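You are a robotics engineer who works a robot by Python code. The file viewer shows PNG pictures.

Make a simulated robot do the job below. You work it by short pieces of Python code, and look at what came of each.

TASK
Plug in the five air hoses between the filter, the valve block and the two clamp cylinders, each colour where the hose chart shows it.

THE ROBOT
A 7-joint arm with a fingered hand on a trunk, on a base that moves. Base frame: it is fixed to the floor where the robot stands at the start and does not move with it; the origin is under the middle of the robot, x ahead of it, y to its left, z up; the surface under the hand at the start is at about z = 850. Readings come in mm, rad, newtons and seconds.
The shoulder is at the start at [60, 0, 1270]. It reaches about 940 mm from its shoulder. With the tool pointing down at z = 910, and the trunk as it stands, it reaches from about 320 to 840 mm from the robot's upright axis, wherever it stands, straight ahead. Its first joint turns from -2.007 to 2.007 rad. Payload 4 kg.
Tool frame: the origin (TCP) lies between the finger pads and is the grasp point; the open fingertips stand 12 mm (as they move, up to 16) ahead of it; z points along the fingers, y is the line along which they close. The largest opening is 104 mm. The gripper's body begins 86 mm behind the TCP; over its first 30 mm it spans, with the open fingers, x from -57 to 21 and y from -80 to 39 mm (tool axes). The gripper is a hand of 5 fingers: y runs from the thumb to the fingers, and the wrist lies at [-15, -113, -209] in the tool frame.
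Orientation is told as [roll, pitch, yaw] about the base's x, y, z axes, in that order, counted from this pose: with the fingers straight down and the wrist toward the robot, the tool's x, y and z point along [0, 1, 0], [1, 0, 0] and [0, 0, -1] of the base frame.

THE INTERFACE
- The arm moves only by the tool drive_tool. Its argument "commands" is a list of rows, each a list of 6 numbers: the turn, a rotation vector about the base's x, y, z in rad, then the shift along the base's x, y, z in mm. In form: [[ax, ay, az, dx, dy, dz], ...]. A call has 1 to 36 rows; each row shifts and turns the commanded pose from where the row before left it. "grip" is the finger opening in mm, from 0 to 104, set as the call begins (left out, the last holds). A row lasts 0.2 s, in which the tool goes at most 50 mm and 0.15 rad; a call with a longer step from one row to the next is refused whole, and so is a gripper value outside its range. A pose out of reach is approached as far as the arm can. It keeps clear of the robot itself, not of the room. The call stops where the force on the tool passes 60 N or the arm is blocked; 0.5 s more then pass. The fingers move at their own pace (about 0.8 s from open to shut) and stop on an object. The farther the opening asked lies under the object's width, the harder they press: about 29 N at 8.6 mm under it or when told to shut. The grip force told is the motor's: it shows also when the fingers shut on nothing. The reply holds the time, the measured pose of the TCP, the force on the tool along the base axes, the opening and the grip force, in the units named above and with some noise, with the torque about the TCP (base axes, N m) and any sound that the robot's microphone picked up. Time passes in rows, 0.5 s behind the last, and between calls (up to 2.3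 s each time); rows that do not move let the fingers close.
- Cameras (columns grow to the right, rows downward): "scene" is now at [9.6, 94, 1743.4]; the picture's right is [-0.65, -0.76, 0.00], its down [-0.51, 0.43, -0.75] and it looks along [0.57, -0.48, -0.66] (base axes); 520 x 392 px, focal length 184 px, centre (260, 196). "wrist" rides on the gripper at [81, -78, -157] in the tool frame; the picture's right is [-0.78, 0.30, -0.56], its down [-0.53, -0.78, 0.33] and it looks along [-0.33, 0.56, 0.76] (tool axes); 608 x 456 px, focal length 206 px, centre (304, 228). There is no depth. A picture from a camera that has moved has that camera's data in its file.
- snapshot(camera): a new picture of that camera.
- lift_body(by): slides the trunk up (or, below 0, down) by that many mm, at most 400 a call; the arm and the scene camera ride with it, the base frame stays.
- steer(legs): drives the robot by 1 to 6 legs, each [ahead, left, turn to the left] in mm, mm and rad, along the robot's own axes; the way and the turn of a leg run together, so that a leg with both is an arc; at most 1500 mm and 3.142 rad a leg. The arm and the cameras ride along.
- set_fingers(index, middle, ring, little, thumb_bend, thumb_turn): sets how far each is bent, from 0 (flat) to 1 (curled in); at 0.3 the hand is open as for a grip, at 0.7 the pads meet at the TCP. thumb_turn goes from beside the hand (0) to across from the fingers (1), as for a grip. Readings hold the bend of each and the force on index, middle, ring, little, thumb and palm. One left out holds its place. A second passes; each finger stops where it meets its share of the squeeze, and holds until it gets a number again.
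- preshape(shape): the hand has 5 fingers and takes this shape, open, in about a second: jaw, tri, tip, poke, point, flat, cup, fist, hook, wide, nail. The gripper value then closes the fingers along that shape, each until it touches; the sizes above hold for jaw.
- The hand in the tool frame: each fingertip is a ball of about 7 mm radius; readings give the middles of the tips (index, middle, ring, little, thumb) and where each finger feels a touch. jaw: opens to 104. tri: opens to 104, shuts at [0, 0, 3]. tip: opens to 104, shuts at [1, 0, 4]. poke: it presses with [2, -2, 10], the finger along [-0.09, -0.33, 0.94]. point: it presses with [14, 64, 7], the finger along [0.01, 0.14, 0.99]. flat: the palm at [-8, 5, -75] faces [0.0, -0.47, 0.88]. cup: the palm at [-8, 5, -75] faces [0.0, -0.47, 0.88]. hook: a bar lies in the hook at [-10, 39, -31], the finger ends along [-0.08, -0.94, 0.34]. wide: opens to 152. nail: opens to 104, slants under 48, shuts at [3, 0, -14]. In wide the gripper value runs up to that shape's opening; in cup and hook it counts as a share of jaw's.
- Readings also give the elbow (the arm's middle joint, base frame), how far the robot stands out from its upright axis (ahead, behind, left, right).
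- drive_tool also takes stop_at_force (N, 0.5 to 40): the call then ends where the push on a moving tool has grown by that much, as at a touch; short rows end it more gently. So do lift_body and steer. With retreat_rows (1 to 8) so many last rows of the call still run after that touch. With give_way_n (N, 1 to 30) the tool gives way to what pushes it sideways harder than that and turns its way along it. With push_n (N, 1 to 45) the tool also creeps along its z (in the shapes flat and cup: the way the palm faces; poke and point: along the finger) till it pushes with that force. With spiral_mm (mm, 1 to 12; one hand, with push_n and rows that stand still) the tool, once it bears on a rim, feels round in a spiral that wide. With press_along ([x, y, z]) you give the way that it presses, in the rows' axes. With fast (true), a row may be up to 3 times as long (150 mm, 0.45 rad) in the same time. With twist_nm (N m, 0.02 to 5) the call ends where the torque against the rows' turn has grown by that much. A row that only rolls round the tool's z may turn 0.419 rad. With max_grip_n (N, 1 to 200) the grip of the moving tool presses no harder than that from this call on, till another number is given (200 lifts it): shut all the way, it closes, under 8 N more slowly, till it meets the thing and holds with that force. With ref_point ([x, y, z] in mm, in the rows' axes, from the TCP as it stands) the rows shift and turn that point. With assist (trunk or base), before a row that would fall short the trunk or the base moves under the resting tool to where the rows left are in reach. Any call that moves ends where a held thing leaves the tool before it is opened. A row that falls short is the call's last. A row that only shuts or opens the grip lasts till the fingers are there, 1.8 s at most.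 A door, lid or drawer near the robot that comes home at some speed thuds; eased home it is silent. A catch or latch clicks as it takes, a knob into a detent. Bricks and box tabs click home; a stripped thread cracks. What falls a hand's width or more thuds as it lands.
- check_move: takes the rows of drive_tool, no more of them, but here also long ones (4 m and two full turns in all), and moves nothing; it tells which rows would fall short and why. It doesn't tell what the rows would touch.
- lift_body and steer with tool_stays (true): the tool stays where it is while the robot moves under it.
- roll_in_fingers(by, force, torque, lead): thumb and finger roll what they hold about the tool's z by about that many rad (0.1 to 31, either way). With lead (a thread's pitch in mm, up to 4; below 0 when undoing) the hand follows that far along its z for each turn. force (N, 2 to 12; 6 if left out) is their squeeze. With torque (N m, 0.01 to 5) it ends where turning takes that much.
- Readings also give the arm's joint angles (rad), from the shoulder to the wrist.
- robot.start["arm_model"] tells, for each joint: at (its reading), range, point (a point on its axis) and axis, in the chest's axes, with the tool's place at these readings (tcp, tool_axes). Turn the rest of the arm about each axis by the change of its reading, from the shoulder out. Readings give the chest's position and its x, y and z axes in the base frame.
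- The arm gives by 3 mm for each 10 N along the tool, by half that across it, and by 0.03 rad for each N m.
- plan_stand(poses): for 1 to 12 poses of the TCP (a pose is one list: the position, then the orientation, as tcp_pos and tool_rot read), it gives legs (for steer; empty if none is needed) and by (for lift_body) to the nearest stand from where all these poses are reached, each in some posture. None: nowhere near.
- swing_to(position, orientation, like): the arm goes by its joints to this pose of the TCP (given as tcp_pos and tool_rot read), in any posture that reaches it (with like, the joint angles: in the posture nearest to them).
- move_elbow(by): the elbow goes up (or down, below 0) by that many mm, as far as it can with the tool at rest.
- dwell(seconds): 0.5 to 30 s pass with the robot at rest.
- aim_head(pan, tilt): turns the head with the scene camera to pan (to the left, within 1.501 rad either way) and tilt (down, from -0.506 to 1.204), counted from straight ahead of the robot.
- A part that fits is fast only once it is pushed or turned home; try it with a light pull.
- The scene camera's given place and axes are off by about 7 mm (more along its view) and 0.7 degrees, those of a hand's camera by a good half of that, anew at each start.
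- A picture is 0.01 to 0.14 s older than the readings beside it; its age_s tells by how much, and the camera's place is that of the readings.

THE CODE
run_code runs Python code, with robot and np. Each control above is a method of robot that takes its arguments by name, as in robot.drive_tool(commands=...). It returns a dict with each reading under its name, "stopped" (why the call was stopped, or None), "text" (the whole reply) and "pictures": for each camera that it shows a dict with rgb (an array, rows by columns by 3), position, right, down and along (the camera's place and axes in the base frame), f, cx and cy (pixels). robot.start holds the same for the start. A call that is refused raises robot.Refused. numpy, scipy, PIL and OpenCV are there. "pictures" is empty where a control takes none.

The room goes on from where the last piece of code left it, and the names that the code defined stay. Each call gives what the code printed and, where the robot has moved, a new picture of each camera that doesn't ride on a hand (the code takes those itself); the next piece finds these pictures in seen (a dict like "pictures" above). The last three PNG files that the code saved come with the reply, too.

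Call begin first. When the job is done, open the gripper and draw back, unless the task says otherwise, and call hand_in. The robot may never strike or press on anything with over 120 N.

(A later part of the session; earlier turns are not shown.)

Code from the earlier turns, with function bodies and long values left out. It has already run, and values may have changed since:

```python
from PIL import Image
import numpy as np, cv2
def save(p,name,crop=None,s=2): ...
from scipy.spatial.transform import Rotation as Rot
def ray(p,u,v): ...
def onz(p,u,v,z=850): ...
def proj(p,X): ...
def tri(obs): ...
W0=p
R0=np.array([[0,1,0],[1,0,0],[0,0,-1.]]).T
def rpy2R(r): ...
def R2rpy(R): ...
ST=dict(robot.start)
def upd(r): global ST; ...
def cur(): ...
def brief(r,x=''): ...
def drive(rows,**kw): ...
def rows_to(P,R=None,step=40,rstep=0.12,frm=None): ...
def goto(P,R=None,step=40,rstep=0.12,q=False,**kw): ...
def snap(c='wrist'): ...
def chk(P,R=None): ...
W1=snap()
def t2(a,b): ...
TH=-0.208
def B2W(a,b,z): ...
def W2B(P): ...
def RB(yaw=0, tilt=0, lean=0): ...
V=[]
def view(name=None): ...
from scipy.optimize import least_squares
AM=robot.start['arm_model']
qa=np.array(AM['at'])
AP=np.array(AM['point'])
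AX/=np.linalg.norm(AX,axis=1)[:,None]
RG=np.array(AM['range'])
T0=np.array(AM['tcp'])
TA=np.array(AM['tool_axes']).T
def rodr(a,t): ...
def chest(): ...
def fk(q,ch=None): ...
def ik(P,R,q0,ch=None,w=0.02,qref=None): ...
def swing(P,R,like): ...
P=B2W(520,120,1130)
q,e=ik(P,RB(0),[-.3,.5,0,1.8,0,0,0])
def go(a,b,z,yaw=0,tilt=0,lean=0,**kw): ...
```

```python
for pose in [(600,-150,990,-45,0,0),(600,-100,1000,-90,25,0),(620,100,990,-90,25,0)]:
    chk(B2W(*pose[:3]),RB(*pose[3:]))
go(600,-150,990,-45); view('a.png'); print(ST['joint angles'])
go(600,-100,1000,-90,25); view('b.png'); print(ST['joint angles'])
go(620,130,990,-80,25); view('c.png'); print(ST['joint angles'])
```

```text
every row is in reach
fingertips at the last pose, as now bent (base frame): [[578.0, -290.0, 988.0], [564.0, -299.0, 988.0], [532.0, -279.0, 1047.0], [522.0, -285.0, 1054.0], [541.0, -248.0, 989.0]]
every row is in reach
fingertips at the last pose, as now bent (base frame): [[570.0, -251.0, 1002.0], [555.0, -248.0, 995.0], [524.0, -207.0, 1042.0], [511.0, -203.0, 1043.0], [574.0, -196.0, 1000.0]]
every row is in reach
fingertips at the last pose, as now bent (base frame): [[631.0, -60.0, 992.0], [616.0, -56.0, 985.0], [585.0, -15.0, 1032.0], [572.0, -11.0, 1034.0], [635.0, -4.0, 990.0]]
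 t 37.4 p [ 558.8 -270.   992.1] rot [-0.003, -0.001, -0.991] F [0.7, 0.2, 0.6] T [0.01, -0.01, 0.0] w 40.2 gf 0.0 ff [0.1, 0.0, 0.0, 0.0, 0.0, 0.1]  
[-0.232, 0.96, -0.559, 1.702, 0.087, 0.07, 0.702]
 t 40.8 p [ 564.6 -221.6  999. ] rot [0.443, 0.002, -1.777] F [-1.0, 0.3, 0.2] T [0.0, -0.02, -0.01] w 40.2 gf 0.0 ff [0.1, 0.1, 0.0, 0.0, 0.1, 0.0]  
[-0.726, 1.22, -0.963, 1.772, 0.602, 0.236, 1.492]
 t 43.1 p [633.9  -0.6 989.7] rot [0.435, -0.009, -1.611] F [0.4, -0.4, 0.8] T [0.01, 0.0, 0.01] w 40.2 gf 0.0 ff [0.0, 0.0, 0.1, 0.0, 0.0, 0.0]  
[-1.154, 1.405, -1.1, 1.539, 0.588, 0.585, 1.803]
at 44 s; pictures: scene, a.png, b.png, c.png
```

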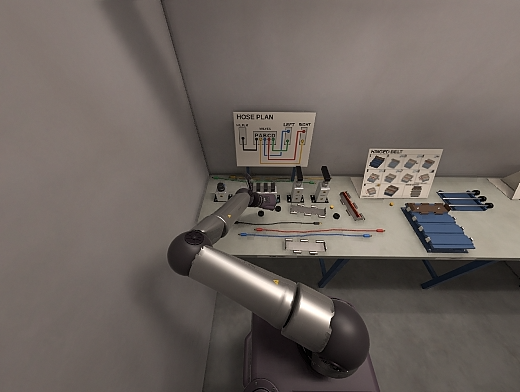

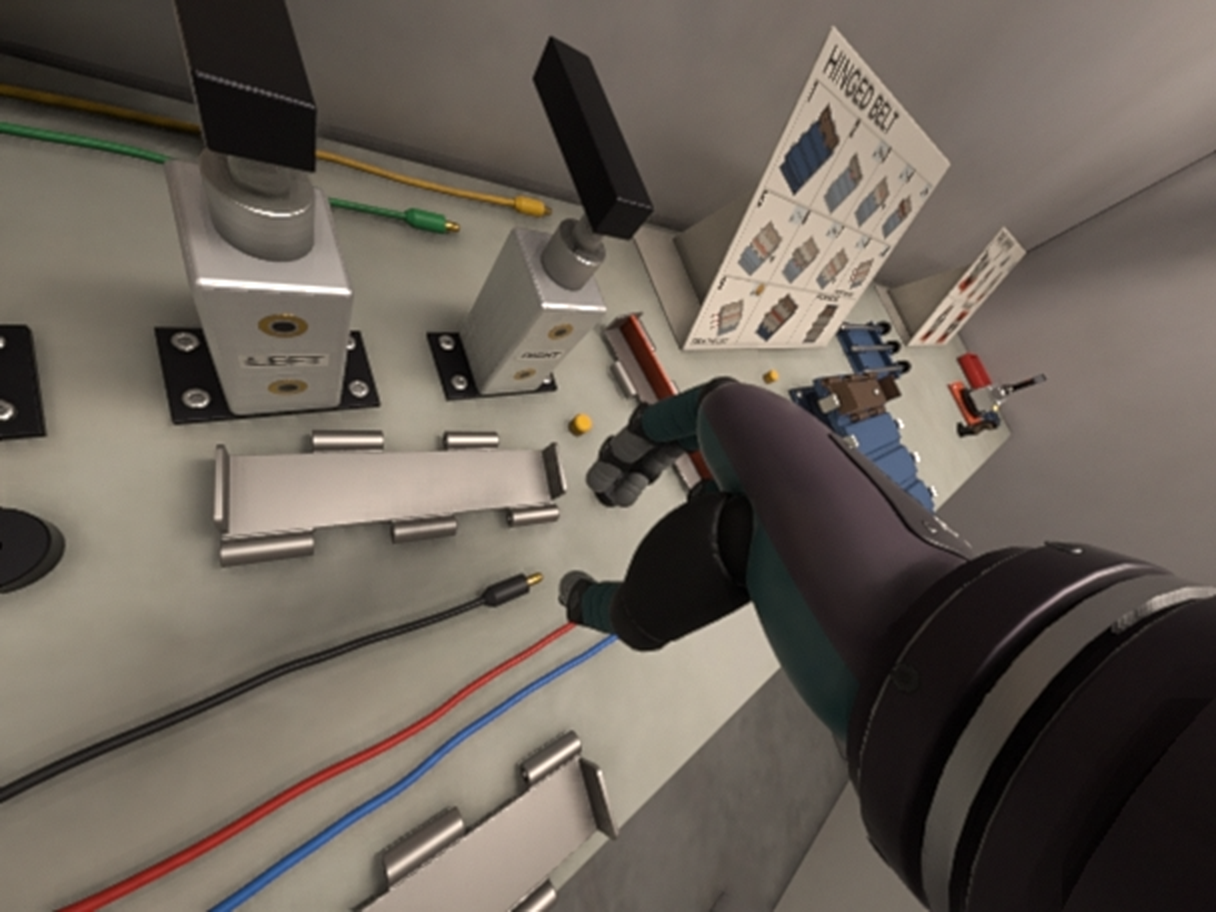

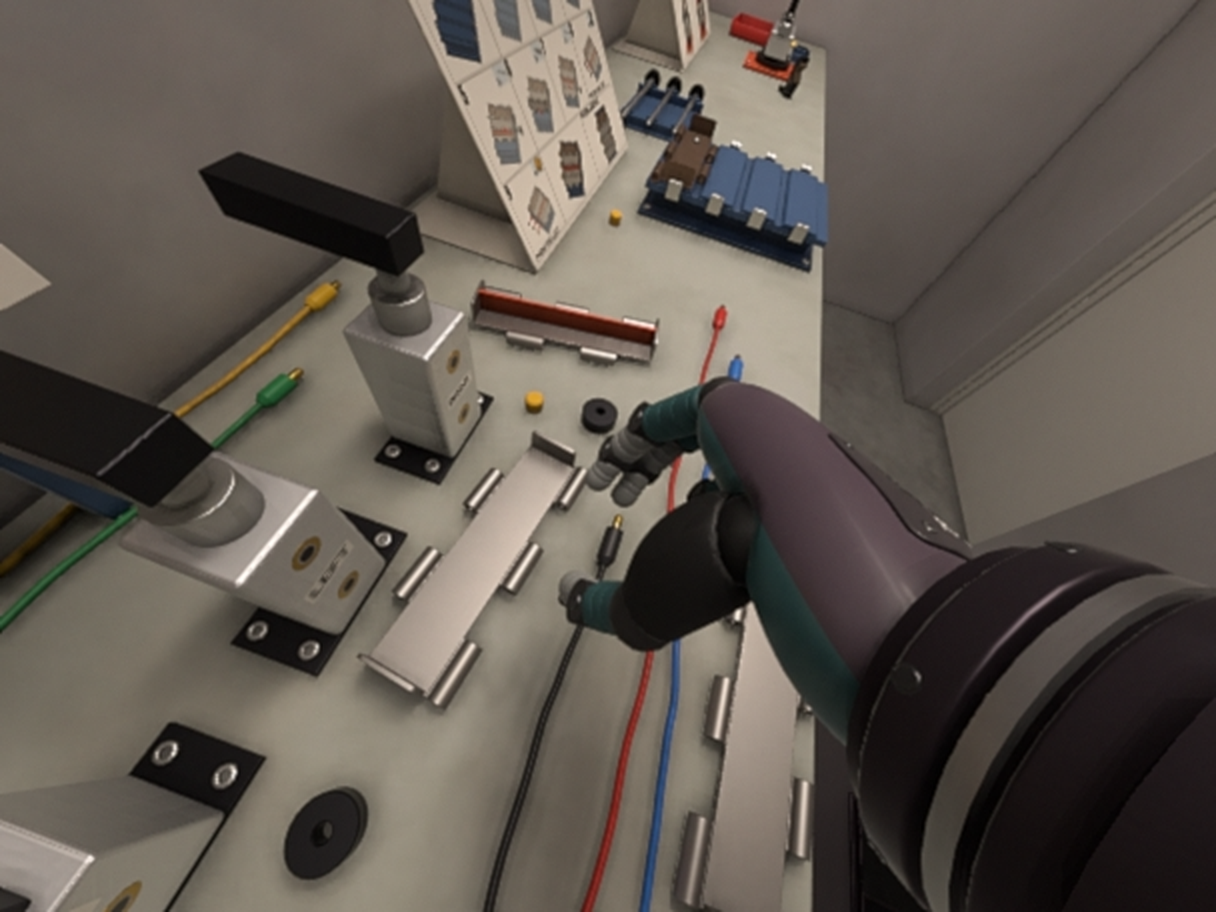

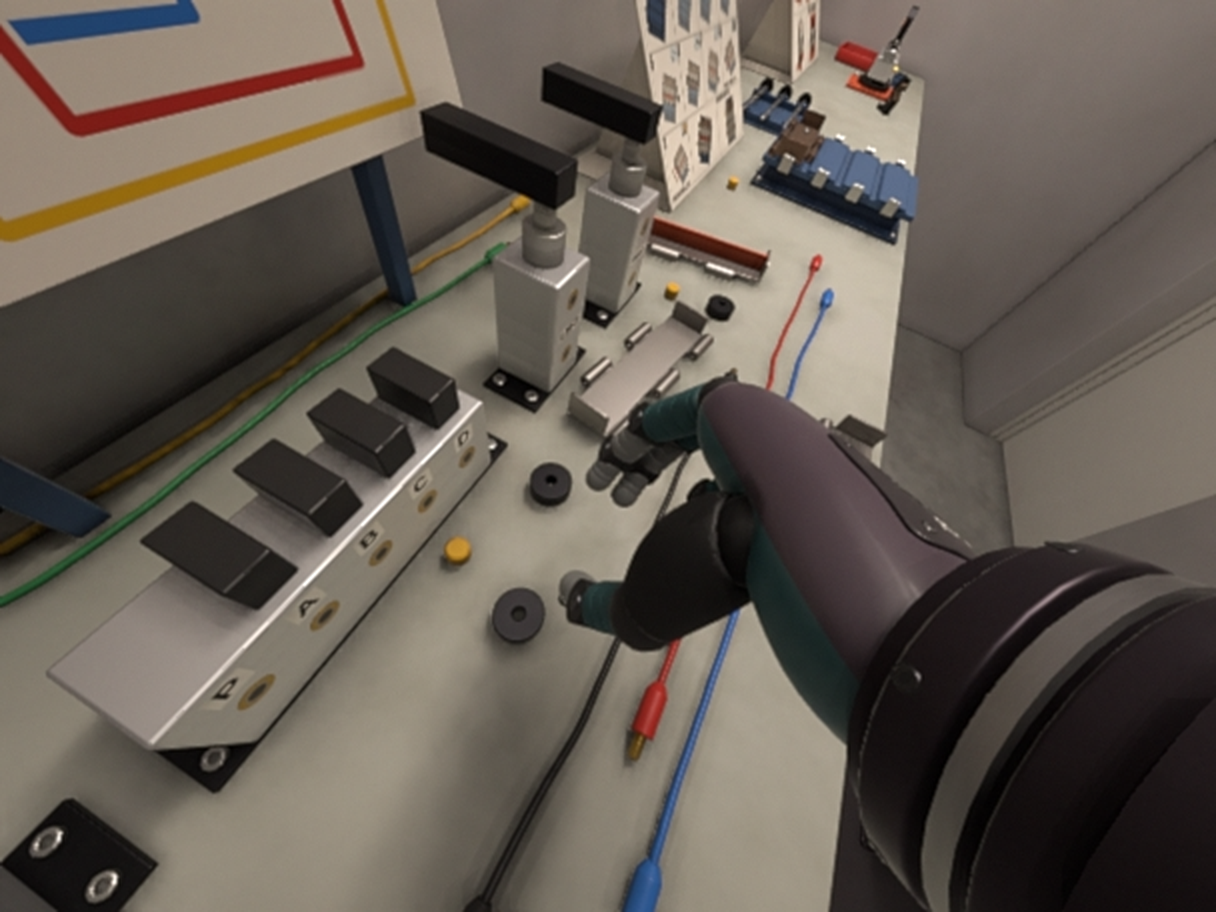

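```python
VV={i:V[i] for i in range(7)}; VV['a']=W0; VV['b']=W1
OB={
'P':{0:(443,332),1:(570,375),2:(300,191),6:(257,692),'a':(323,114),'b':(549,337)},
'A':{0:(477,356),1:(612,406),2:(366,240),6:(325,615),'a':(350,141),'b':(571,358)},
'B':{0:(511,379),2:(426,283),6:(381,552),'a':(377,168),'b':(592,380)},
'C':{0:(542,400),1:(686,461),2:(480,322),6:(428,500)},
'D':{0:(571,420),2:(529,358),6:(467,456)},
'F':{0:(312,241),1:(404,245),'b':(474,260)},
'Lu':{3:(351,131),4:(283,326),5:(306,553),6:(573,298),'a':(526,280)},
'Ll':{3:(344,219),4:(288,387),5:(348,584),6:(566,353),'a':(508,307)},
'Ru':{3:(580,315),4:(560,331),5:(454,361),'a':(606,362)},
'Rl':{3:(540,361),4:(524,374),5:(463,413),'a':(583,383)},
's1':{3:(292,203),4:(196,398),5:(309,650),6:(531,396)},
's2':{4:(184,342),5:(257,631),6:(500,380)},
's3':{3:(405,284),4:(358,388),5:(383,539)},
's4':{2:(553,401),3:(182,125),5:(225,775),6:(493,446)},
's5':{2:(568,376),3:(228,107),5:(165,752)},
's6':{1:(512,361),2:(253,192),6:(213,759),0:(407,327)},
's7':{1:(454,319),2:(164,131),6:(102,886),0:(361,296)},
's8':{1:(476,294),2:(211,113),6:(46,842),0:(380,279)},
's9':{3:(487,342),4:(459,383),5:(432,466),6:(602,316)},
's10':{3:(507,315),4:(447,342),5:(394,452)},
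'r1':{1:(609,545),2:(365,411),3:(60,146),5:(322,832),6:(519,614),0:(477,460)},
'r2':{2:(521,453),6:(551,480),0:(564,481)},
'r3':{3:(553,531),5:(599,410),6:(721,303)},
'hb':{2:(1128,456),3:(1015,259),4:(834,27),0:(978,475),'a':(839,366)},
'cBL':{0:(502,153),1:(668,123),'b':(618,217)},
'cTR':{0:(1047,192),'a':(830,12),'b':(1038,294)},
'cBR':{3:(594,32),5:(50,285),'a':(632,242)},
'cA':{0:(723,99),1:(1035,40),'b':(787,200)},
'cRl':{0:(863,281),1:(1143,309),2:(1025,105),'a':(690,110),'b':(885,344)},
}
def camR(p): return np.array([p['right'],p['down'],p['along']]).T
def BA(OB,VV,fitk=True,sp=0.5,sr=0.002):
    names=list(OB); vs=list(VV)
    X0=[tri([(VV[v],u[0]/2,u[1]/2) for v,u in OB[n].items()])[0] for n in names]
    x0=np.r_[np.zeros(8),np.zeros(6*len(vs)),np.ravel(X0)]
    def f(x):
        dR=Rot.from_rotvec(x[:3]).as_matrix(); dt=x[3:6]; res=[]
        pv=x[8:8+6*len(vs)].reshape(-1,6); X=x[8+6*len(vs):].reshape(-1,3)
        C={}
        for j,v in enumerate(vs):
            R=camR(VV[v]); C[v]=(R@dR@Rot.from_rotvec(pv[j,:3]).as_matrix(),VV[v]['position']+R@dt+pv[j,3:])
        for i,n in enumerate(names):
            for v,u in OB[n].items():
                R,c=C[v]; q=R.T@(X[i]-c); m=q[:2]/q[2]; m=m*(1+x[7]*(m@m))*206*(1+x[6])
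                res+=list((m+[304,228]-np.array(u)/2)/0.4)
        res+=list((pv[:,:3]/sr).ravel())+list((pv[:,3:]/sp).ravel())+list(x[:3]/0.01)+list(x[3:6]/5)+list(x[6:8]/(0.03 if fitk else 1e-5))
        return np.array(res)
    s=least_squares(f,x0,loss='soft_l1',x_scale='jac')
    n=sum(len(o) for o in OB.values())*2
    cov=np.linalg.inv(s.jac.T@s.jac)
    print('rms px',np.sqrt(np.mean(s.fun[:n]**2))*0.4,'rot mrad',s.x[:3]*1000,'t',s.x[3:6],'f,k',s.x[6:8]*100,'sd',np.sqrt(np.diag(cov))[:8]*[1e3,1e3,1e3,1,1,1,100,100])
    return s.x,dict(zip(names,s.x[8+6*len(vs):].reshape(-1,3))),s
x,PT,s=BA(OB,VV)
print(x[8:8+54].reshape(-1,6)*[1e3,1e3,1e3,1,1,1])
for n in PT: print(n,W2B(PT[n]))
x2,PT2,s=BA(OB,VV,False)
rr=[drive([[0]*6]) for i in range(6)]
print(np.array([r['tcp_pos'] for r in rr]),np.array([r['tool_rot'] for r in rr])*1000)
```

```text
rms px 4.58384507669744 rot mrad [-5.44 -1.04  6.24] t [ 1.9  -0.39  2.77] f,k [-0.6   0.19] sd [1.78 2.1  2.43 1.39 1.   3.4  0.37 0.18]
[[ 0.6   1.79 -0.69 -0.   -0.12  0.13]
 [ 1.19  0.9   1.75 -0.05  0.11  0.14]
 [-0.72  0.12  0.7  -0.04  0.14  0.01]
 [ 1.28 -1.02 -2.7   0.1  -0.03  0.3 ]
 [-1.51 -2.2  -0.95 -0.09  0.13 -0.1 ]
 [-0.7   0.23  0.44 -0.14 -0.06  0.17]
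 [ 1.38  0.29  0.6   0.2  -0.09 -0.75]
 [-1.87  0.77  1.03  0.06 -0.13 -0.13]
 [-0.09 -1.42 -0.59 -0.03  0.05 -0.06]]
P [737.77 257.66 898.09]
A [737.55 215.81 898.36]
B [737.25 173.7  899.09]
C [737.46 131.74 898.5 ]
D [737.84  89.68 897.64]
F [739.15 394.9  900.75]
Lu [737.25 -56.59 947.3 ]
Ll [737.42 -56.34 886.84]
Ru [ 736.45 -206.87  947.84]
Rl [ 737.06 -206.46  886.93]
s1 [749.12 -15.87 855.73]
s2 [785.26 -15.81 855.33]
s3 [749.82 -96.48 853.79]
s4 [749.7   50.97 854.76]
s5 [785.93  50.8  855.07]
s6 [749.64 297.29 856.24]
s7 [750.38 350.96 854.99]
s8 [786.31 350.77 855.32]
s9 [ 749.13 -166.53  853.95]
s10 [ 784.21 -166.71  855.85]
r1 [695.71 103.62 760.24]
r2 [684.96  55.01 860.12]
r3 [ 635.11 -279.35  859.92]
hb [ 924.35 -462.76 1112.01]
cBL [ 881.08  303.1  1013.78]
cTR [ 959.03 -117.74 1302.38]
cBR [ 880.2  -117.46 1013.49]
cA [ 922.52  162.36 1170.89]
cRl [ 919.99  -68.77 1162.4 ]
rms px 4.567437042404477 rot mrad [-4.47 -0.44  6.14] t [ 1.71 -0.15  1.78] f,k [-0.  0.] sd [1.75 2.03 2.42 1.36 0.98 3.27 0.   0.  ]
[[635.6   0.3 990.7]
 [635.6   0.3 990.7]
 [635.6   0.2 990.7]
 [635.6   0.2 990.6]
 [635.6   0.2 990.6]
 [635.6   0.2 990.6]] [[  435.    -8. -1609.]
 [  435.    -8. -1609.]
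 [  435.    -8. -1609.]
 [  435.    -8. -1609.]
 [  435.    -8. -1609.]
 [  435.    -8. -1609.]]
at 45 s; pictures: scene
```

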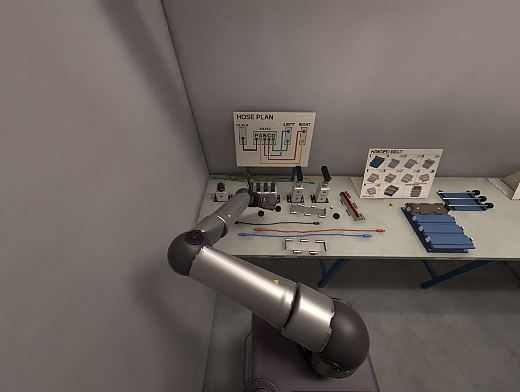

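```python
OB['r2'][3]=OB['r1'].pop(3); OB['r2'][5]=OB['r1'].pop(5)
x,PT,s=BA(OB,VV,True,sp=0.3,sr=0.001)
x,PT,s=BA(OB,VV,False,sp=0.3,sr=0.001)
print(x[8:8+54].reshape(-1,6)*[1e3,1e3,1e3,1,1,1])
for n in PT: print(n,W2B(PT[n]))
CAL=x[:6].copy()
def cal(p):
    R=camR(p); R2=R@Rot.from_rotvec(CAL[:3]).as_matrix(); q=dict(p)
    q['position']=p['position']+R@CAL[3:6]; q['right'],q['down'],q['along']=R2.T; return q
def T(obs):
    X,e=tri([(cal(V[v]) if isinstance(v,int) else cal(v),u[0]/2,u[1]/2) for v,u in (obs.items() if isinstance(obs,dict) else obs)]); return W2B(X),np.abs(e).max()
print('blkR tip',T({2:(711,697),3:(387,530),4:(541,577),5:(619,515)}))
print('blkR rear',T({2:(667,678),3:(305,494),4:(483,598),5:(603,567)}))
print('redL tip',T({0:(388,536),1:(510,674),2:(143,537),6:(633,759)}))
print('redL rear',T({0:(432,554),1:(570,697),2:(250,576),6:(661,680)}))
print('Larm front top corners',T({4:(195,75),5:(165,409),6:(556,167)}),T({4:(313,106),5:(213,444),6:(577,158)}))
print('Rarm ft',T({4:(617,198),5:(386,238),6:(650,113)}),'back',T({4:(552,37),5:(239,151),3:(702,100)}))
print('Lbody top',T({3:(305,40),4:(198,285),5:(236,585),6:(552,288)}),T({3:(409,127),4:(352,291),5:(316,490),6:(589,260)}))
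print('valve top',T({2:(254,100),6:(150,745),0:(429,296)}),T({2:(327,74),6:(48,672),1:(592,284)}))
print('coil A',T({2:(368,126),6:(243,598)}))
print('grnR tip',T({4:(459,228),5:(302,371)}),T({4:(406,215),5:(259,402),6:(486,260)}))
print('yelR tip',T({4:(550,211),5:(339,283),3:(681,320)}),T({4:(514,204),5:(307,305)}))
print('yelL',T({0:(432,196),1:(526,188),2:(330,29)}),T({0:(465,218),1:(565,216),2:(380,70)}))
print('grnL',T({0:(343,128),1:(420,95)}),W2B(onz(cal(V[0]),379/2,158/2,857)))
print('corner',T({0:(345,112),1:(416,74)}),T([(W1,(500,175)),(1,(416,74))]))
print('postR foot',T({3:(478,165),6:(408,305),2:(683,355)}),'postL foot',T({6:(80,537),1:(620,293),0:(514,278)}))
```

```text
rms px 0.2994716133731236 rot mrad [-3.89  1.66  5.33] t [ 0.98 -0.23  1.68] f,k [-0.44  0.28] sd [1.4  1.67 1.6  1.04 0.75 2.52 0.29 0.14]
rms px 0.3081861135887779 rot mrad [-2.51  1.94  5.26] t [0.96 0.08 1.1 ] f,k [-0.  0.] sd [1.32 1.63 1.62 1.05 0.76 2.51 0.   0.  ]
[[ 0.49  1.11 -0.26 -0.08  0.06  0.19]
 [ 0.1   0.84  1.39 -0.   -0.14  0.25]
 [-0.16 -0.25  1.02  0.02  0.05  0.01]
 [ 1.12 -0.13 -1.21  0.23  0.03  0.13]
 [-1.57 -0.93 -0.3  -0.04  0.04 -0.17]
 [ 0.14 -0.09  0.13 -0.02  0.01  0.03]
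 [ 0.71  0.48 -0.13  0.06 -0.08 -0.32]
 [-1.32  0.22  0.3  -0.04 -0.08 -0.06]
 [-0.23 -1.75 -0.51 -0.08  0.09 -0.08]]
P [736.97 257.7  899.4 ]
A [736.93 215.92 899.43]
B [736.63 173.83 900.33]
C [737.   132.01 899.55]
D [737.03  90.15 899.31]
F [738.15 394.56 901.93]
Lu [737.02 -56.28 948.02]
Ll [737.14 -56.46 887.73]
Ru [ 736.4  -206.59  948.55]
Rl [ 736.77 -206.28  888.19]
s1 [748.76 -16.19 856.7 ]
s2 [784.92 -16.1  856.01]
s3 [749.43 -96.78 855.04]
s4 [749.33  50.68 855.79]
s5 [785.39  50.45 856.16]
s6 [748.69 297.04 857.81]
s7 [749.24 350.67 856.81]
s8 [785.01 350.46 857.19]
s9 [ 748.83 -166.68  855.11]
s10 [ 783.65 -166.83  857.31]
r1 [649.48 157.46 861.13]
r2 [684.24  55.84 863.09]
r3 [ 635.2  -278.88  861.55]
hb [ 924.83 -462.17 1113.81]
cBL [ 881.05  303.6  1014.29]
cTR [ 957.52 -115.8  1304.29]
cBR [ 880.47 -116.67 1014.18]
cA [ 920.53  163.68 1172.45]
cRl [ 918.51  -67.1  1164.13]
blkR tip (array([ 585.14, -181.91,  857.45]), np.float64(0.5))
blkR rear (array([ 585.06, -136.09,  853.18]), np.float64(1.3))
redL tip (array([539.64, 193.89, 854.38]), np.float64(1.6))
redL rear (array([541.15, 147.81, 856.31]), np.float64(1.1))
Larm front top corners (array([ 756.27,  -55.45, 1040.16]), np.float64(28.2)) (array([ 746.96,  -67.23, 1040.46]), np.float64(15.5))
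Rarm ft (array([ 753.1 , -194.54, 1040.75]), np.float64(0.9)) back (array([ 834.48, -193.  , 1050.71]), np.float64(8.8))
Lbody top (array([741.87, -31.17, 969.1 ]), np.float64(2.1)) (array([740.29, -82.22, 970.27]), np.float64(1.3))
valve top (array([740.15, 283.29, 933.36]), np.float64(0.8)) (array([797.11, 282.84, 932.17]), np.float64(1.1))
coil A (array([736.55, 223.46, 970.43]), np.float64(1.4))
grnR tip (array([ 871.51, -192.77,  888.41]), np.float64(0.5)) (array([ 911.65, -169.13,  852.04]), np.float64(0.5))
yelR tip (array([ 949.57, -329.44,  856.42]), np.float64(0.7)) (array([ 988.44, -312.32,  823.08]), np.float64(0.1))
yelL (array([948.92, 379.37, 855.59]), np.float64(1.0)) (array([950.08, 333.27, 859.46]), np.float64(0.5))
grnL (array([949.57, 497.84, 851.52]), np.float64(0.7)) [941.85 448.35 857.  ]
corner (array([1000.  ,  527.07,  832.33]), np.float64(0.1)) (array([1008.78,  529.91,  826.93]), np.float64(0.5))
postR foot (array([937.76, -65.04, 841.48]), np.float64(2.4)) postL foot (array([908.38, 244.06, 865.61]), np.float64(7.0))
at 45 s; pictures: none, as the robot has not moved
```

```python
from PIL import ImageDraw
def projN(p,X):
    q=X-p['position']; z=q@p['along']; z=np.where(z>1,z,np.nan)
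    return np.stack([p['cx']+p['f']*(q@p['right'])/z,p['cy']+p['f']*(q@p['down'])/z],-1)
def rect(p,O,U,Vv,ur,vr,s=8,grid=10,gain=1.3):
    # image: column = ur[0]->ur[1] along U ; row = vr[0]->vr[1] along Vv
    p=cal(p)
    nu=int(abs(ur[1]-ur[0])*s); nv=int(abs(vr[1]-vr[0])*s)
    us=ur[0]+(np.arange(nu)+.5)/nu*(ur[1]-ur[0]); vs=vr[0]+(np.arange(nv)+.5)/nv*(vr[1]-vr[0])
    X=O+us[None,:,None]*U+vs[:,None,None]*Vv
    m=np.nan_to_num(projN(p,X)-0.5,nan=-100).astype(np.float32)
    im=cv2.remap(p['rgb'],m[...,0],m[...,1],cv2.INTER_CUBIC)
    im=Image.fromarray(np.clip(im*float(gain),0,255).astype(np.uint8)); 
    if grid:
        d=ImageDraw.Draw(im,'RGBA')
        for g in np.arange(np.ceil(min(ur)/grid)*grid,max(ur),grid):
            c=(g-ur[0])/(ur[1]-ur[0])*nu; d.line([(c,0),(c,nv)],fill=(0,255,255,60)); d.text((c+2,0),'%d'%g,fill=(255,255,0,255))
        for g in np.arange(np.ceil(min(vr)/grid)*grid,max(vr),grid):
            c=(g-vr[0])/(vr[1]-vr[0])*nv; d.line([(0,c),(nu,c)],fill=(0,255,255,60)); d.text((0,c+1),'%d'%g,fill=(255,255,0,255))
    return im
EA=B2W(1,0,0); EB=B2W(0,1,0); EZ=np.array([0,0,1.])
def top(p,a,b,ha=30,hb=45,z=857,s=6,grid=10): return rect(p,EZ*z,EB,EA,(b+hb,b-hb),(a+ha,a-ha),s,grid)
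def front(p,b,z,hb=30,hz=30,a=737,s=6,grid=10): return rect(p,EA*a,EB,EZ,(b+hb,b-hb),(z+hz,z-hz),s,grid)
def mont(ims,name,cols=2):
    w=max(i.width for i in ims);h=max(i.height for i in ims);rows=(len(ims)+cols-1)//cols
    M=Image.new('RGB',(w*cols,h*rows))
    for k,i in enumerate(ims): M.paste(i,((k%cols)*w,(k//cols)*h))
    M.save(name)
mont([top(V[2],540,170),top(V[6],540,170),top(V[1],585,300),top(V[1],505,250),top(V[3],585,-160),top(V[4],585,-160)],'a.png')
mont([front(V[3],-56,948,20,20,s=10),front(V[2],258,900,20,20,s=10),front(V[1],394,902,20,20,s=10)],'b.png',3)
```

```text
at 45 s; pictures: a.png, b.png
```

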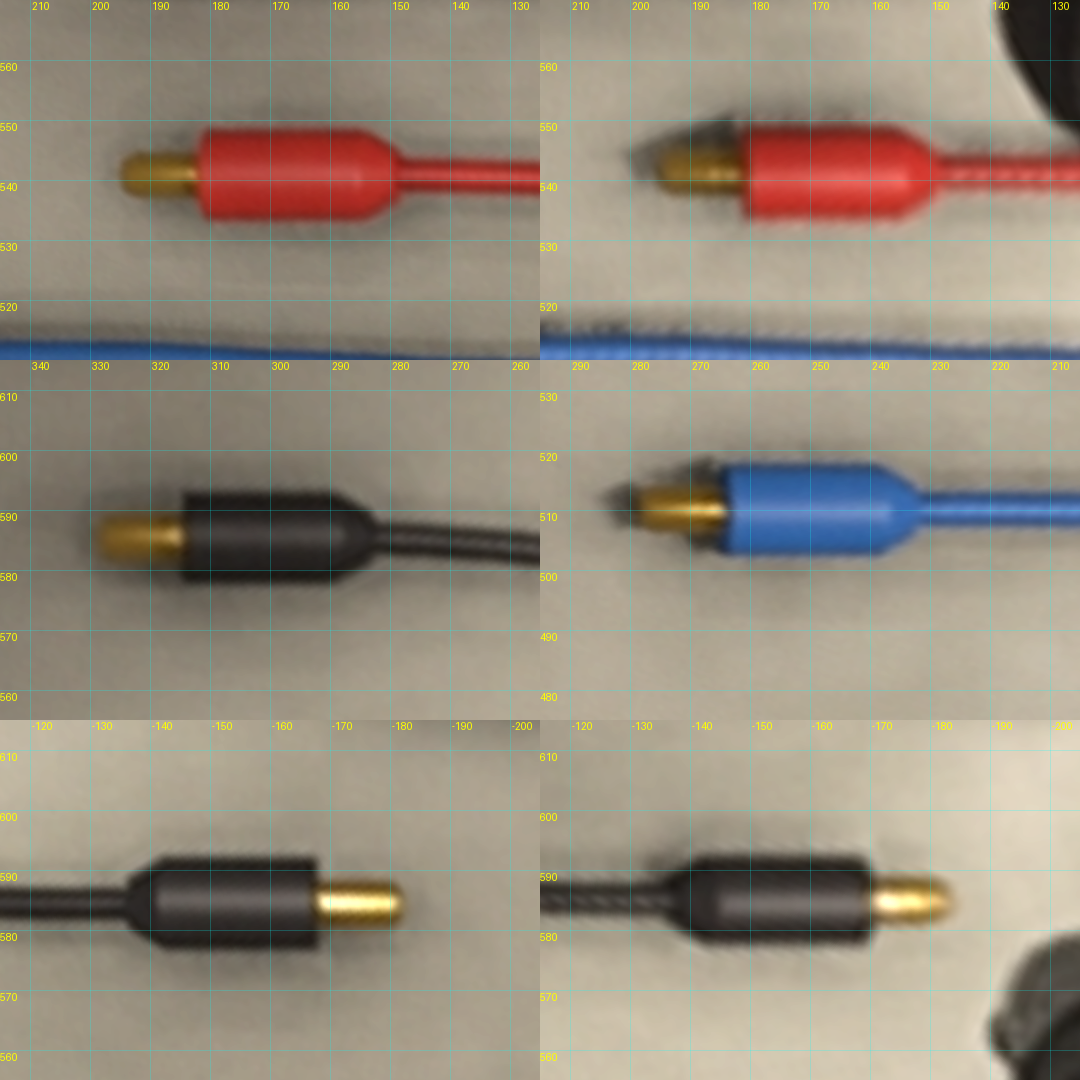

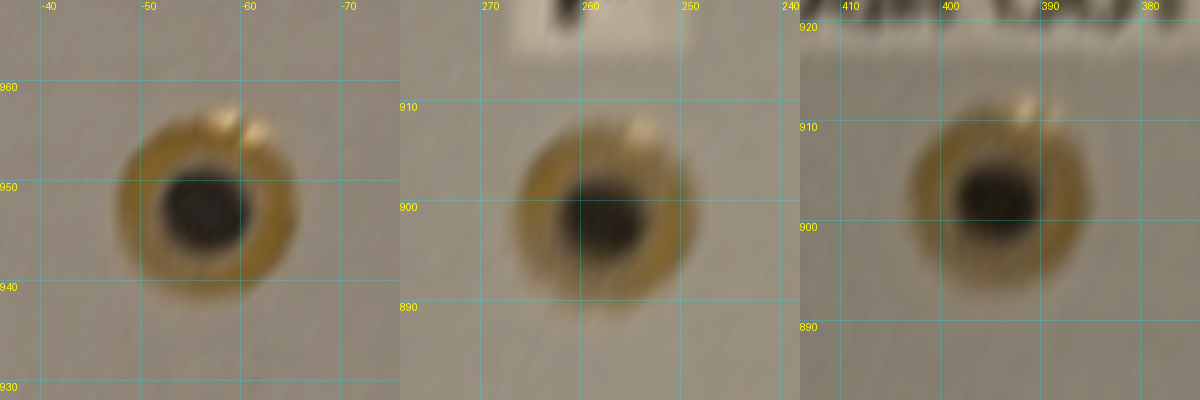

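```python
def RB(yaw=0,tilt=0,lean=0,pitch=0):
    # plug frame: x = plug axis (yaw 0: to the left; -90: to the wall), pitch raises it, lean rolls about it; tilt = hand relative to plug
    return Rot.from_euler('z',TH+np.radians(yaw)).as_matrix()@R0@Rot.from_euler('y',pitch,degrees=True).as_matrix()@Rot.from_euler('x',-lean,degrees=True).as_matrix()@Rot.from_euler('y',tilt,degrees=True).as_matrix()
print(RB(0,10).T@EB, RB(0,0,0,20)[:,0], W2B(RB(-90,10,-37)@[-15,-113,-209]), W2B(RB(-90,10,-37)@[81,-78,-157]))
go(520,-250,1100,0); print(ST['joint angles'])
S1=snap('scene'); save(S1,'a.png',(150,90,450,330),4)
w=view('b.png')
```

```text
[ 0.98 -0.    0.17] [0.19 0.92 0.34] [-51.06 -32.06 230.3 ] [ 52.51 -39.22 181.66]
 t 49.4 p [ 457.4 -356.  1099. ] rot [0.002, 0.007, -0.208] F [-0.5, 0.4, 0.1] T [-0.01, -0.04, 0.0] w 40.2 gf 0.1 ff [0.0, 0.0, 0.1, 0.0, 0.1, 0.0]  
[0.635, 0.592, -0.033, 1.784, -2.075, -0.454, 1.574]
at 50 s; pictures: scene, a.png, b.png
```

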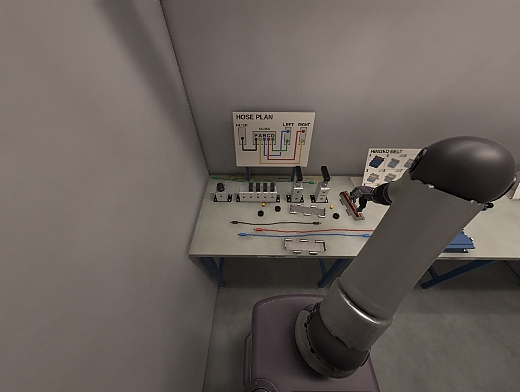

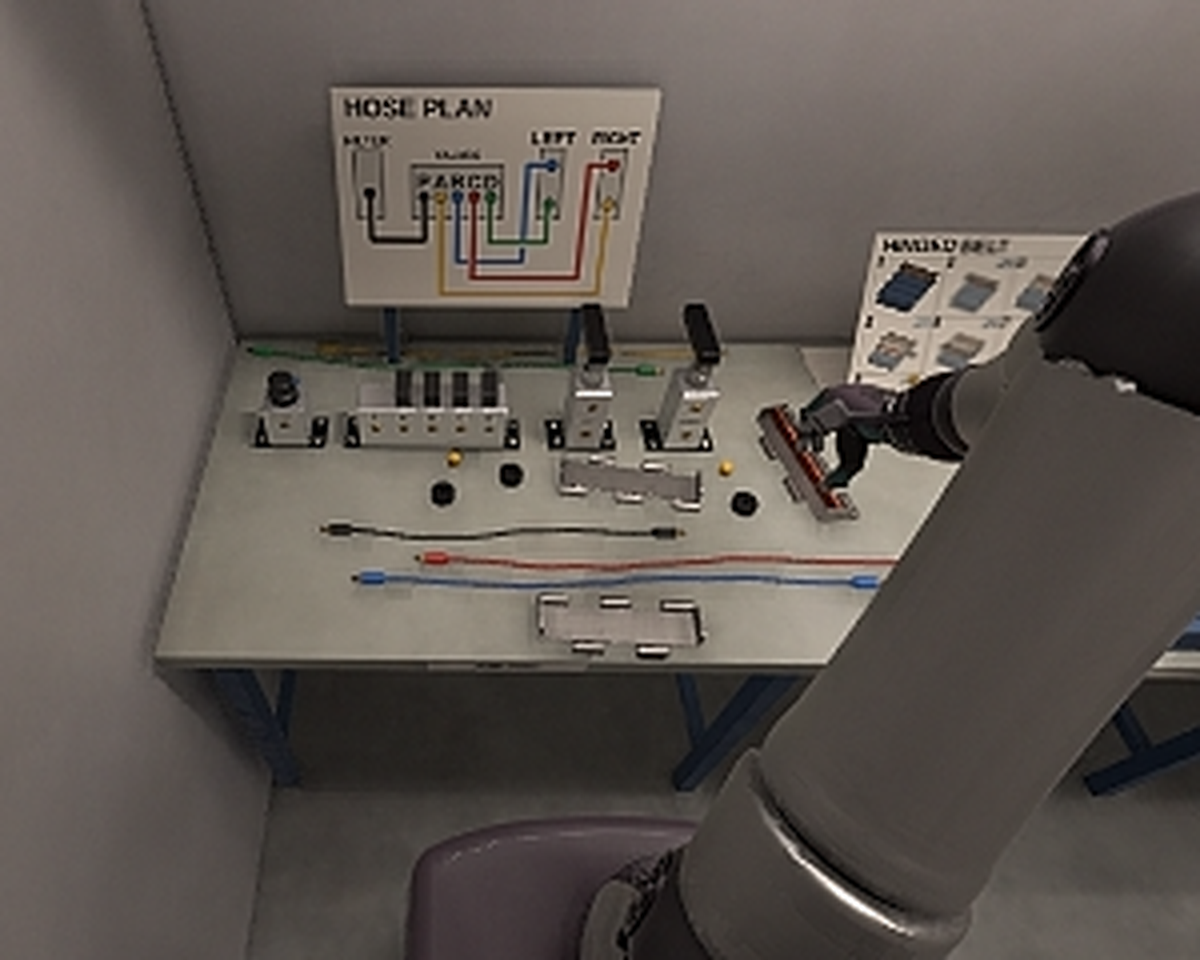

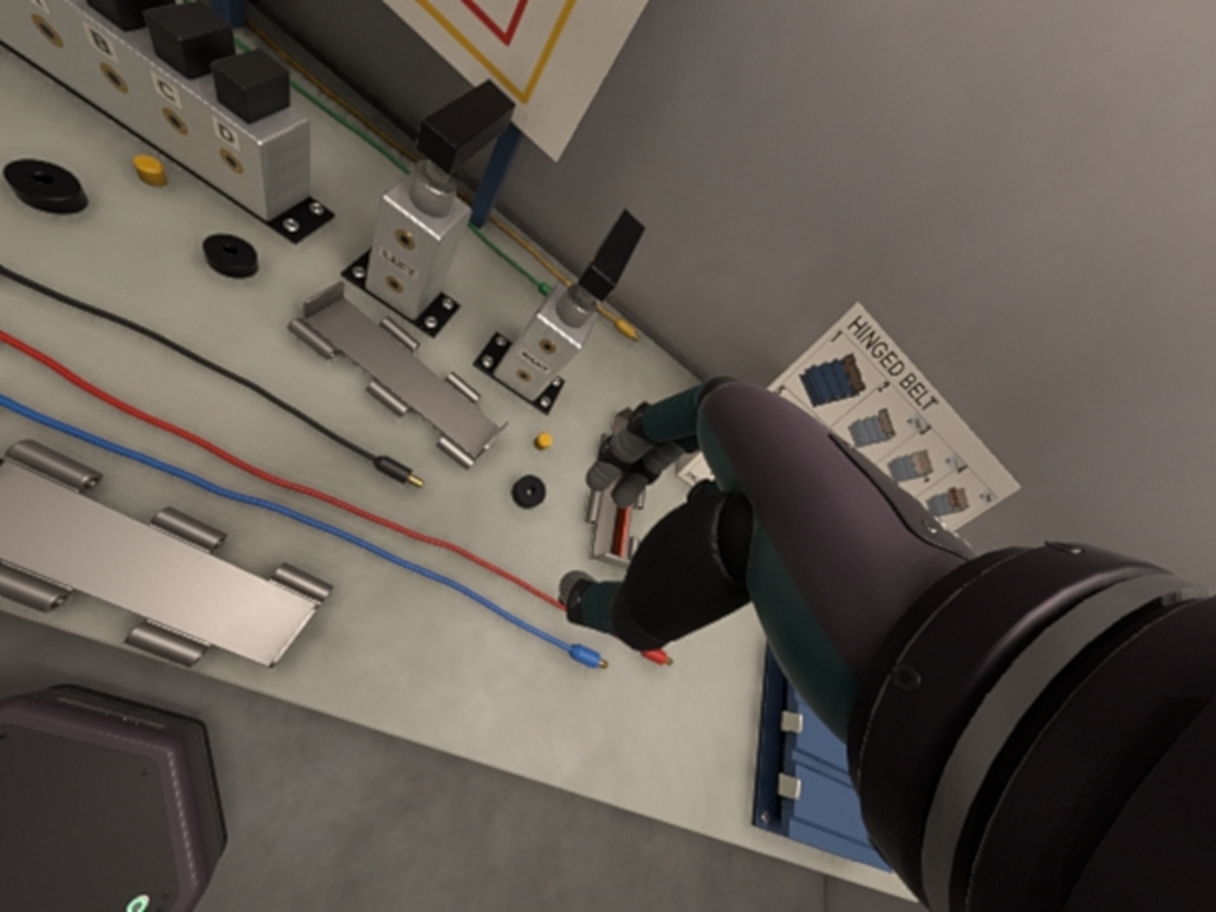

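```python
print(W2B(onz(S1,150+285/4,90+785/4,0)),W2B(onz(S1,150+685/4,90+790/4,0)),W2B(onz(S1,150+250/4,90+950/4,0)),W2B(onz(S1,150+650/4,90+818/4,1100)))
r=upd(robot.steer(legs=[[90,170,0]])); brief(r); print(r['robot x, y, heading'], W2B(r['robot x, y, heading']))
w=view('a.png')
for n in ['Lu','Ll','Ru','D','P']: print(n,proj(cal(w),PT[n])*2)
```

```text
[489.03 494.     0.  ] [ 482.05 -379.27    0.  ] [193.71 519.38  -0.  ] [ 171.87  -10.13 1100.  ]
 t 51.9 p [ 578.8 -208.6 1098.6] rot [0.002, 0.007, -0.208] F [0.3, -0.8, -0.4] T [0.02, -0.01, -0.01] w 40.2 gf 0.1 ff [0.1, 0.0, 0.0, 0.0, 0.0, 0.0]  
[117.7, 147.5, -0.205] [ 84.7  168.63  -0.2 ]
Lu [527.73 422.11]
Ll [503.54 445.82]
Ru [653.6  505.45]
D [360.81 349.37]
P [133.29 206.3 ]
at 52 s; pictures: scene, a.png
```

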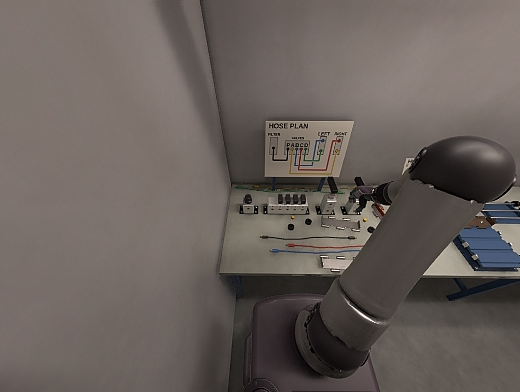

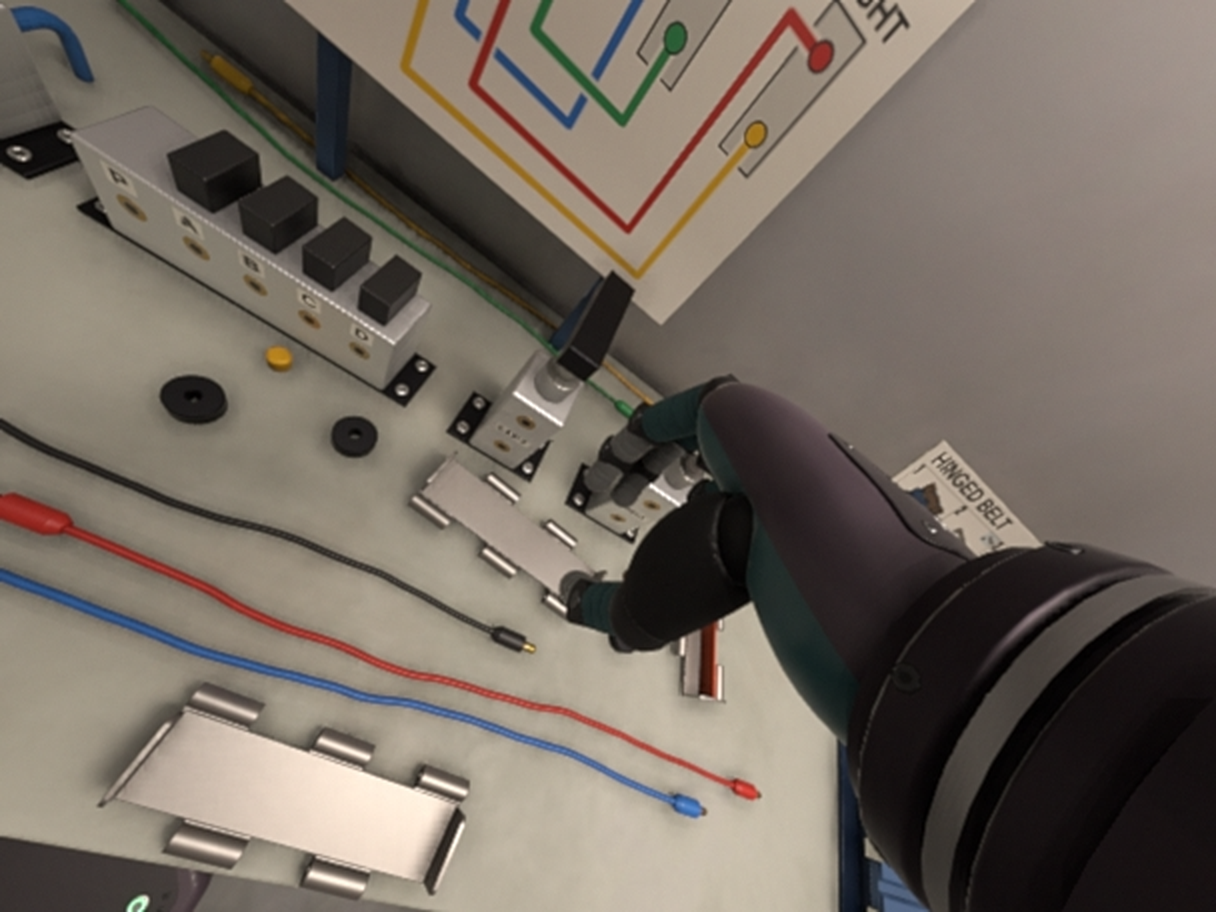

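```python
def info():
    p,R=cur(); q=np.array(ST['joint angles']); pts=fk(q)[2]
    print('  B',W2B(p),'q',q,'elbow',W2B(ST['elbow']).round(),'wrist',W2B(pts[5]).round())
def fine(P,R,n=3,tol=0.4,**kw):
    for i in range(n):
        p,Rc=cur()
        if np.linalg.norm(p-P)<tol and np.linalg.norm(Rot.from_matrix(R@Rc.T).as_rotvec())<0.006: break
        r=drive(rows_to(P,R)+[[0]*6],**kw)
        if r['stopped']: brief(r); break
def tipsB():
    p,R=cur(); return np.array([W2B(p+R@np.array(t)) for t in ST['fingertips']])
P=B2W(585,299,1000); q,e=ik(P,RB(0,8),[-.3,.7,0,1.8,0,0,0]); print(q,e)
swing(P,RB(0,8),q); info()
r=drive([[0]*6],grip=32)
go(585.5,299,900,0,8); fine(B2W(585.5,299,900),RB(0,8)); info(); print(tipsB())
w=view('a.png'); top(w,585,300,s=8).save('b.png')
```

```text
[-0.26  0.7   0.    2.12  0.15 -0.35  0.15] 0.013578757694852577
 t 56.5 p [ 635.   172.7 1000.6] rot [0.14, 0.001, -0.207] F [-0.2, -0.4, -0.7] T [-0.01, 0.01, -0.01] w 40.2 gf 0.0 ff [0.0, 0.0, 0.1, 0.0, 0.0, 0.0]  
[-0.257, 0.7, 0.003, 2.133, 0.145, -0.353, 0.155]
  B [ 585.65  300.11 1000.6 ] q [-0.26  0.7   0.    2.13  0.14 -0.35  0.15] elbow [ 367.  224. 1538.] wrist [ 471.  255. 1205.]
 t 58.9 p [634.6 171.8 900.5] rot [0.141, 0.001, -0.207] F [0.3, -0.9, -0.8] T [0.01, -0.01, -0.01] w 30.2 gf 0.0 ff [0.0, 0.1, 0.0, 0.1, 0.1, 0.0]  
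  B [585.54 299.16 900.2 ] q [-0.23  1.02  0.03  2.03  0.11 -0.57  0.17] elbow [ 441.  233. 1455.] wrist [ 471.  255. 1105.]
[[607.73 307.09 897.15]
 [608.45 290.86 894.76]
 [578.43 265.98 950.77]
 [577.54 253.61 956.81]
 [561.54 299.53 896.74]]
at 60 s; pictures: scene, a.png, b.png
```

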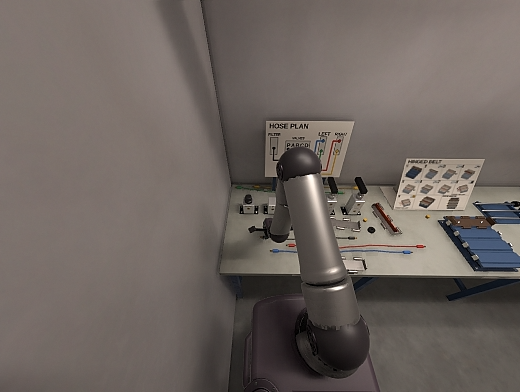

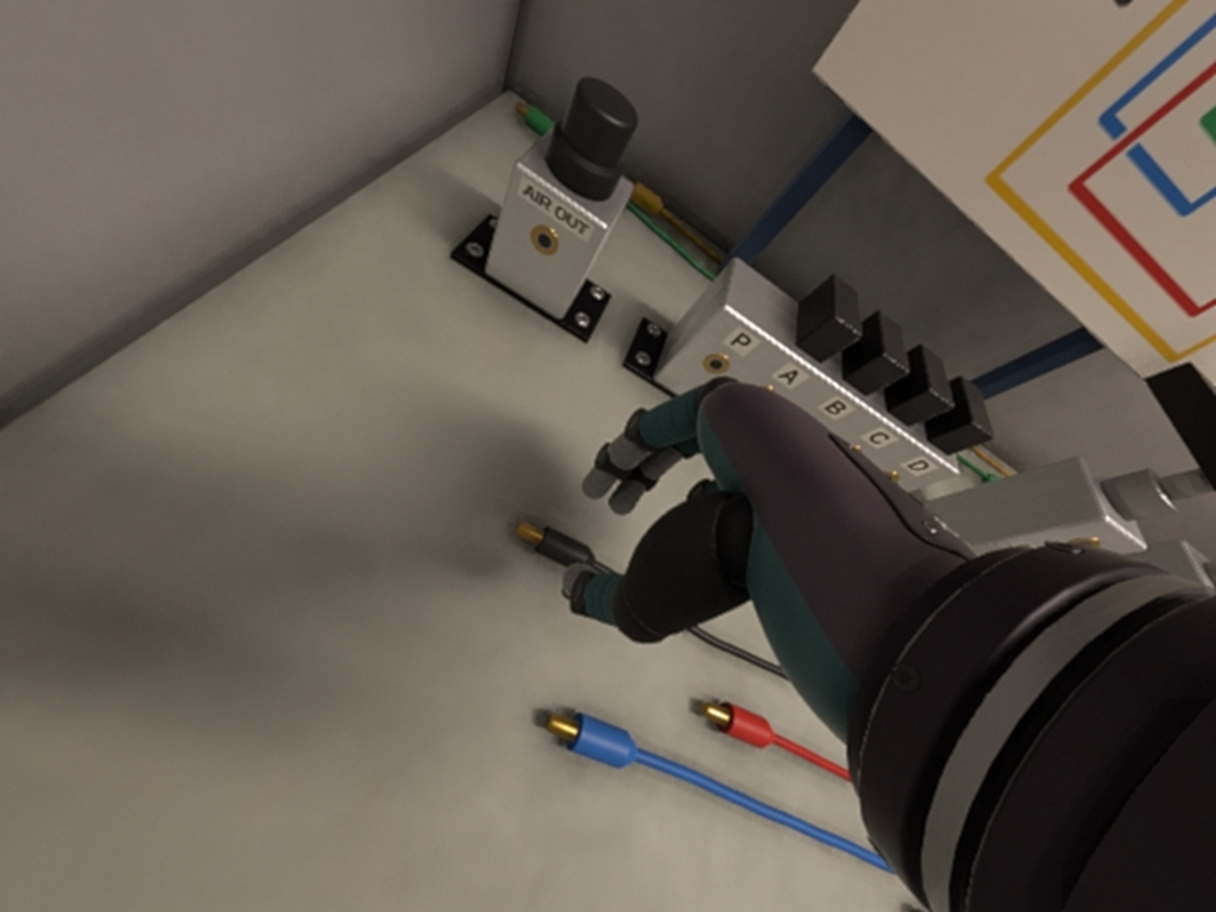

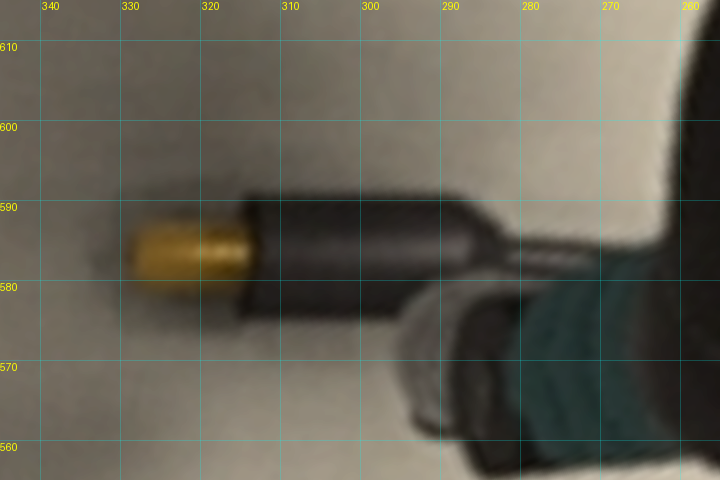

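```python
print(len(V))
for i in (7,8,9): VV[i]=V[i]
add={7:{'A':(46,31),'B':(113,77),'C':(175,121),'D':(231,160),'Lu':(405,239),'Ll':(395,284),'Ru':(548,346),'Rl':(524,375),'s1':(359,273),'s3':(432,322),'s4':(291,225),'s5':(318,208),'s9':(488,361),'s10':(499,342),'r1':(43,178),'r2':(230,249),'r3':(531,489),'hb':(857,302),'cBR':(557,160)},
8:{'P':(132,206),'A':(196,247),'B':(255,284),'C':(309,318),'D':(360,349),'Lu':(526,422),'Ll':(503,446),'Ru':(652,504),'Rl':(618,518),'s1':(463,427),'s2':(479,403),'s3':(528,468),'s4':(402,390),'s5':(422,366),'s7':(20,153),'s9':(579,499),'r1':(194,396),'r2':(355,435),'hb':(943,440),'cBR':(661,324),'cRl':(756,134)},
9:{'F':(544,240),'P':(716,363),'s6':(643,358),'s7':(582,319),'s8':(597,292),'cBL':(814,69)}}
for v in add:
    for n,u in add[v].items(): OB[n][v]=u
x,PT,s=BA(OB,VV,True,sp=0.5,sr=0.002)
x,PT,s=BA(OB,VV,False,sp=0.5,sr=0.002)
print(x[8:8+72].reshape(-1,6)*[1e3,1e3,1e3,1,1,1])
for n in list(PT)[:20]: print(n,W2B(PT[n]))
CAL=x[:6].copy()
def zoom(p,c,h=45,s=8,pts=[],rad=None,gain=1.5):
    x0=int(round(c[0]-h));y0=int(round(c[1]-h))
    im=Image.fromarray(np.clip(p['rgb']*float(gain),0,255).astype(np.uint8)).crop((x0,y0,x0+2*h,y0+2*h)).resize((2*h*s,2*h*s),Image.BICUBIC)
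    d=ImageDraw.Draw(im); pc=cal(p)
    for X,r in pts:
        u=(proj(pc,X)-[x0,y0])*s; rr=max(2,r*206/((X-pc['position'])@pc['along'])*s)
        d.ellipse([u[0]-rr,u[1]-rr,u[0]+rr,u[1]+rr],outline=(0,255,0))
    return im
zoom(w,(295,265),pts=[(w['tcp']+w['R']@np.array(t),7) for t in ST['fingertips']]).save('a.png')
mont([top(V[1],585,300),top(V[9],585,300),top(V[0],585,300),top(V[1],505,250),top(V[9],505,250),top(V[6],505,250)],'b.png',3)
```

```text
10
rms px 0.30193787828444085 rot mrad [-2.36  1.35  4.37] t [1.67 0.13 0.67] f,k [-0.14  0.09] sd [1.61 1.83 1.95 1.25 0.9  2.96 0.3  0.11]
rms px 0.30274488984782644 rot mrad [-2.04  1.84  4.34] t [1.59 0.09 0.14] f,k [-0.  0.] sd [1.61 1.77 1.97 1.24 0.9  2.81 0.   0.  ]
[[ 0.04  0.87 -0.95 -0.29  0.13  0.11]
 [-0.61  0.19  1.75 -0.38 -0.11  0.3 ]
 [-1.31 -0.33  0.78  0.    0.16 -0.19]
 [ 1.83 -1.12 -2.62  0.45 -0.09  0.19]
 [-2.19 -0.93 -1.13  0.02 -0.11 -0.24]
 [ 1.18 -0.17 -0.17 -0.13  0.05  0.19]
 [ 1.57  1.59  0.05  0.15  0.03 -0.55]
 [-1.83  0.29  0.09  0.02 -0.03 -0.16]
 [-0.92 -2.39 -1.14 -0.23  0.12 -0.07]
 [ 0.32 -0.69  2.24  0.13  0.08 -0.08]
 [-0.21  1.56  1.04 -0.12 -0.16  0.07]
 [ 2.31  0.89  0.15  0.5  -0.06  0.32]]
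P [736.59 257.78 899.54]
A [736.2  215.85 899.85]
B [736.08 173.77 900.45]
C [736.4  131.88 899.94]
D [736.55  90.02 899.95]
F [736.75 394.33 903.17]
Lu [736.3  -56.06 949.18]
Ll [736.37 -56.37 889.12]
Ru [ 736.23 -206.32  949.53]
Rl [ 736.28 -206.11  889.39]
s1 [747.94 -16.12 857.8 ]
s2 [783.95 -15.98 857.29]
s3 [748.54 -96.64 856.57]
s4 [748.11  50.7  857.25]
s5 [784.12  50.44 857.71]
s6 [747.88 296.91 858.23]
s7 [748.73 350.72 856.85]
s8 [784.41 350.55 857.21]
s9 [ 748.13 -166.5   856.72]
s10 [ 782.53 -166.21  858.73]
at 60 s; pictures: a.png, b.png
```

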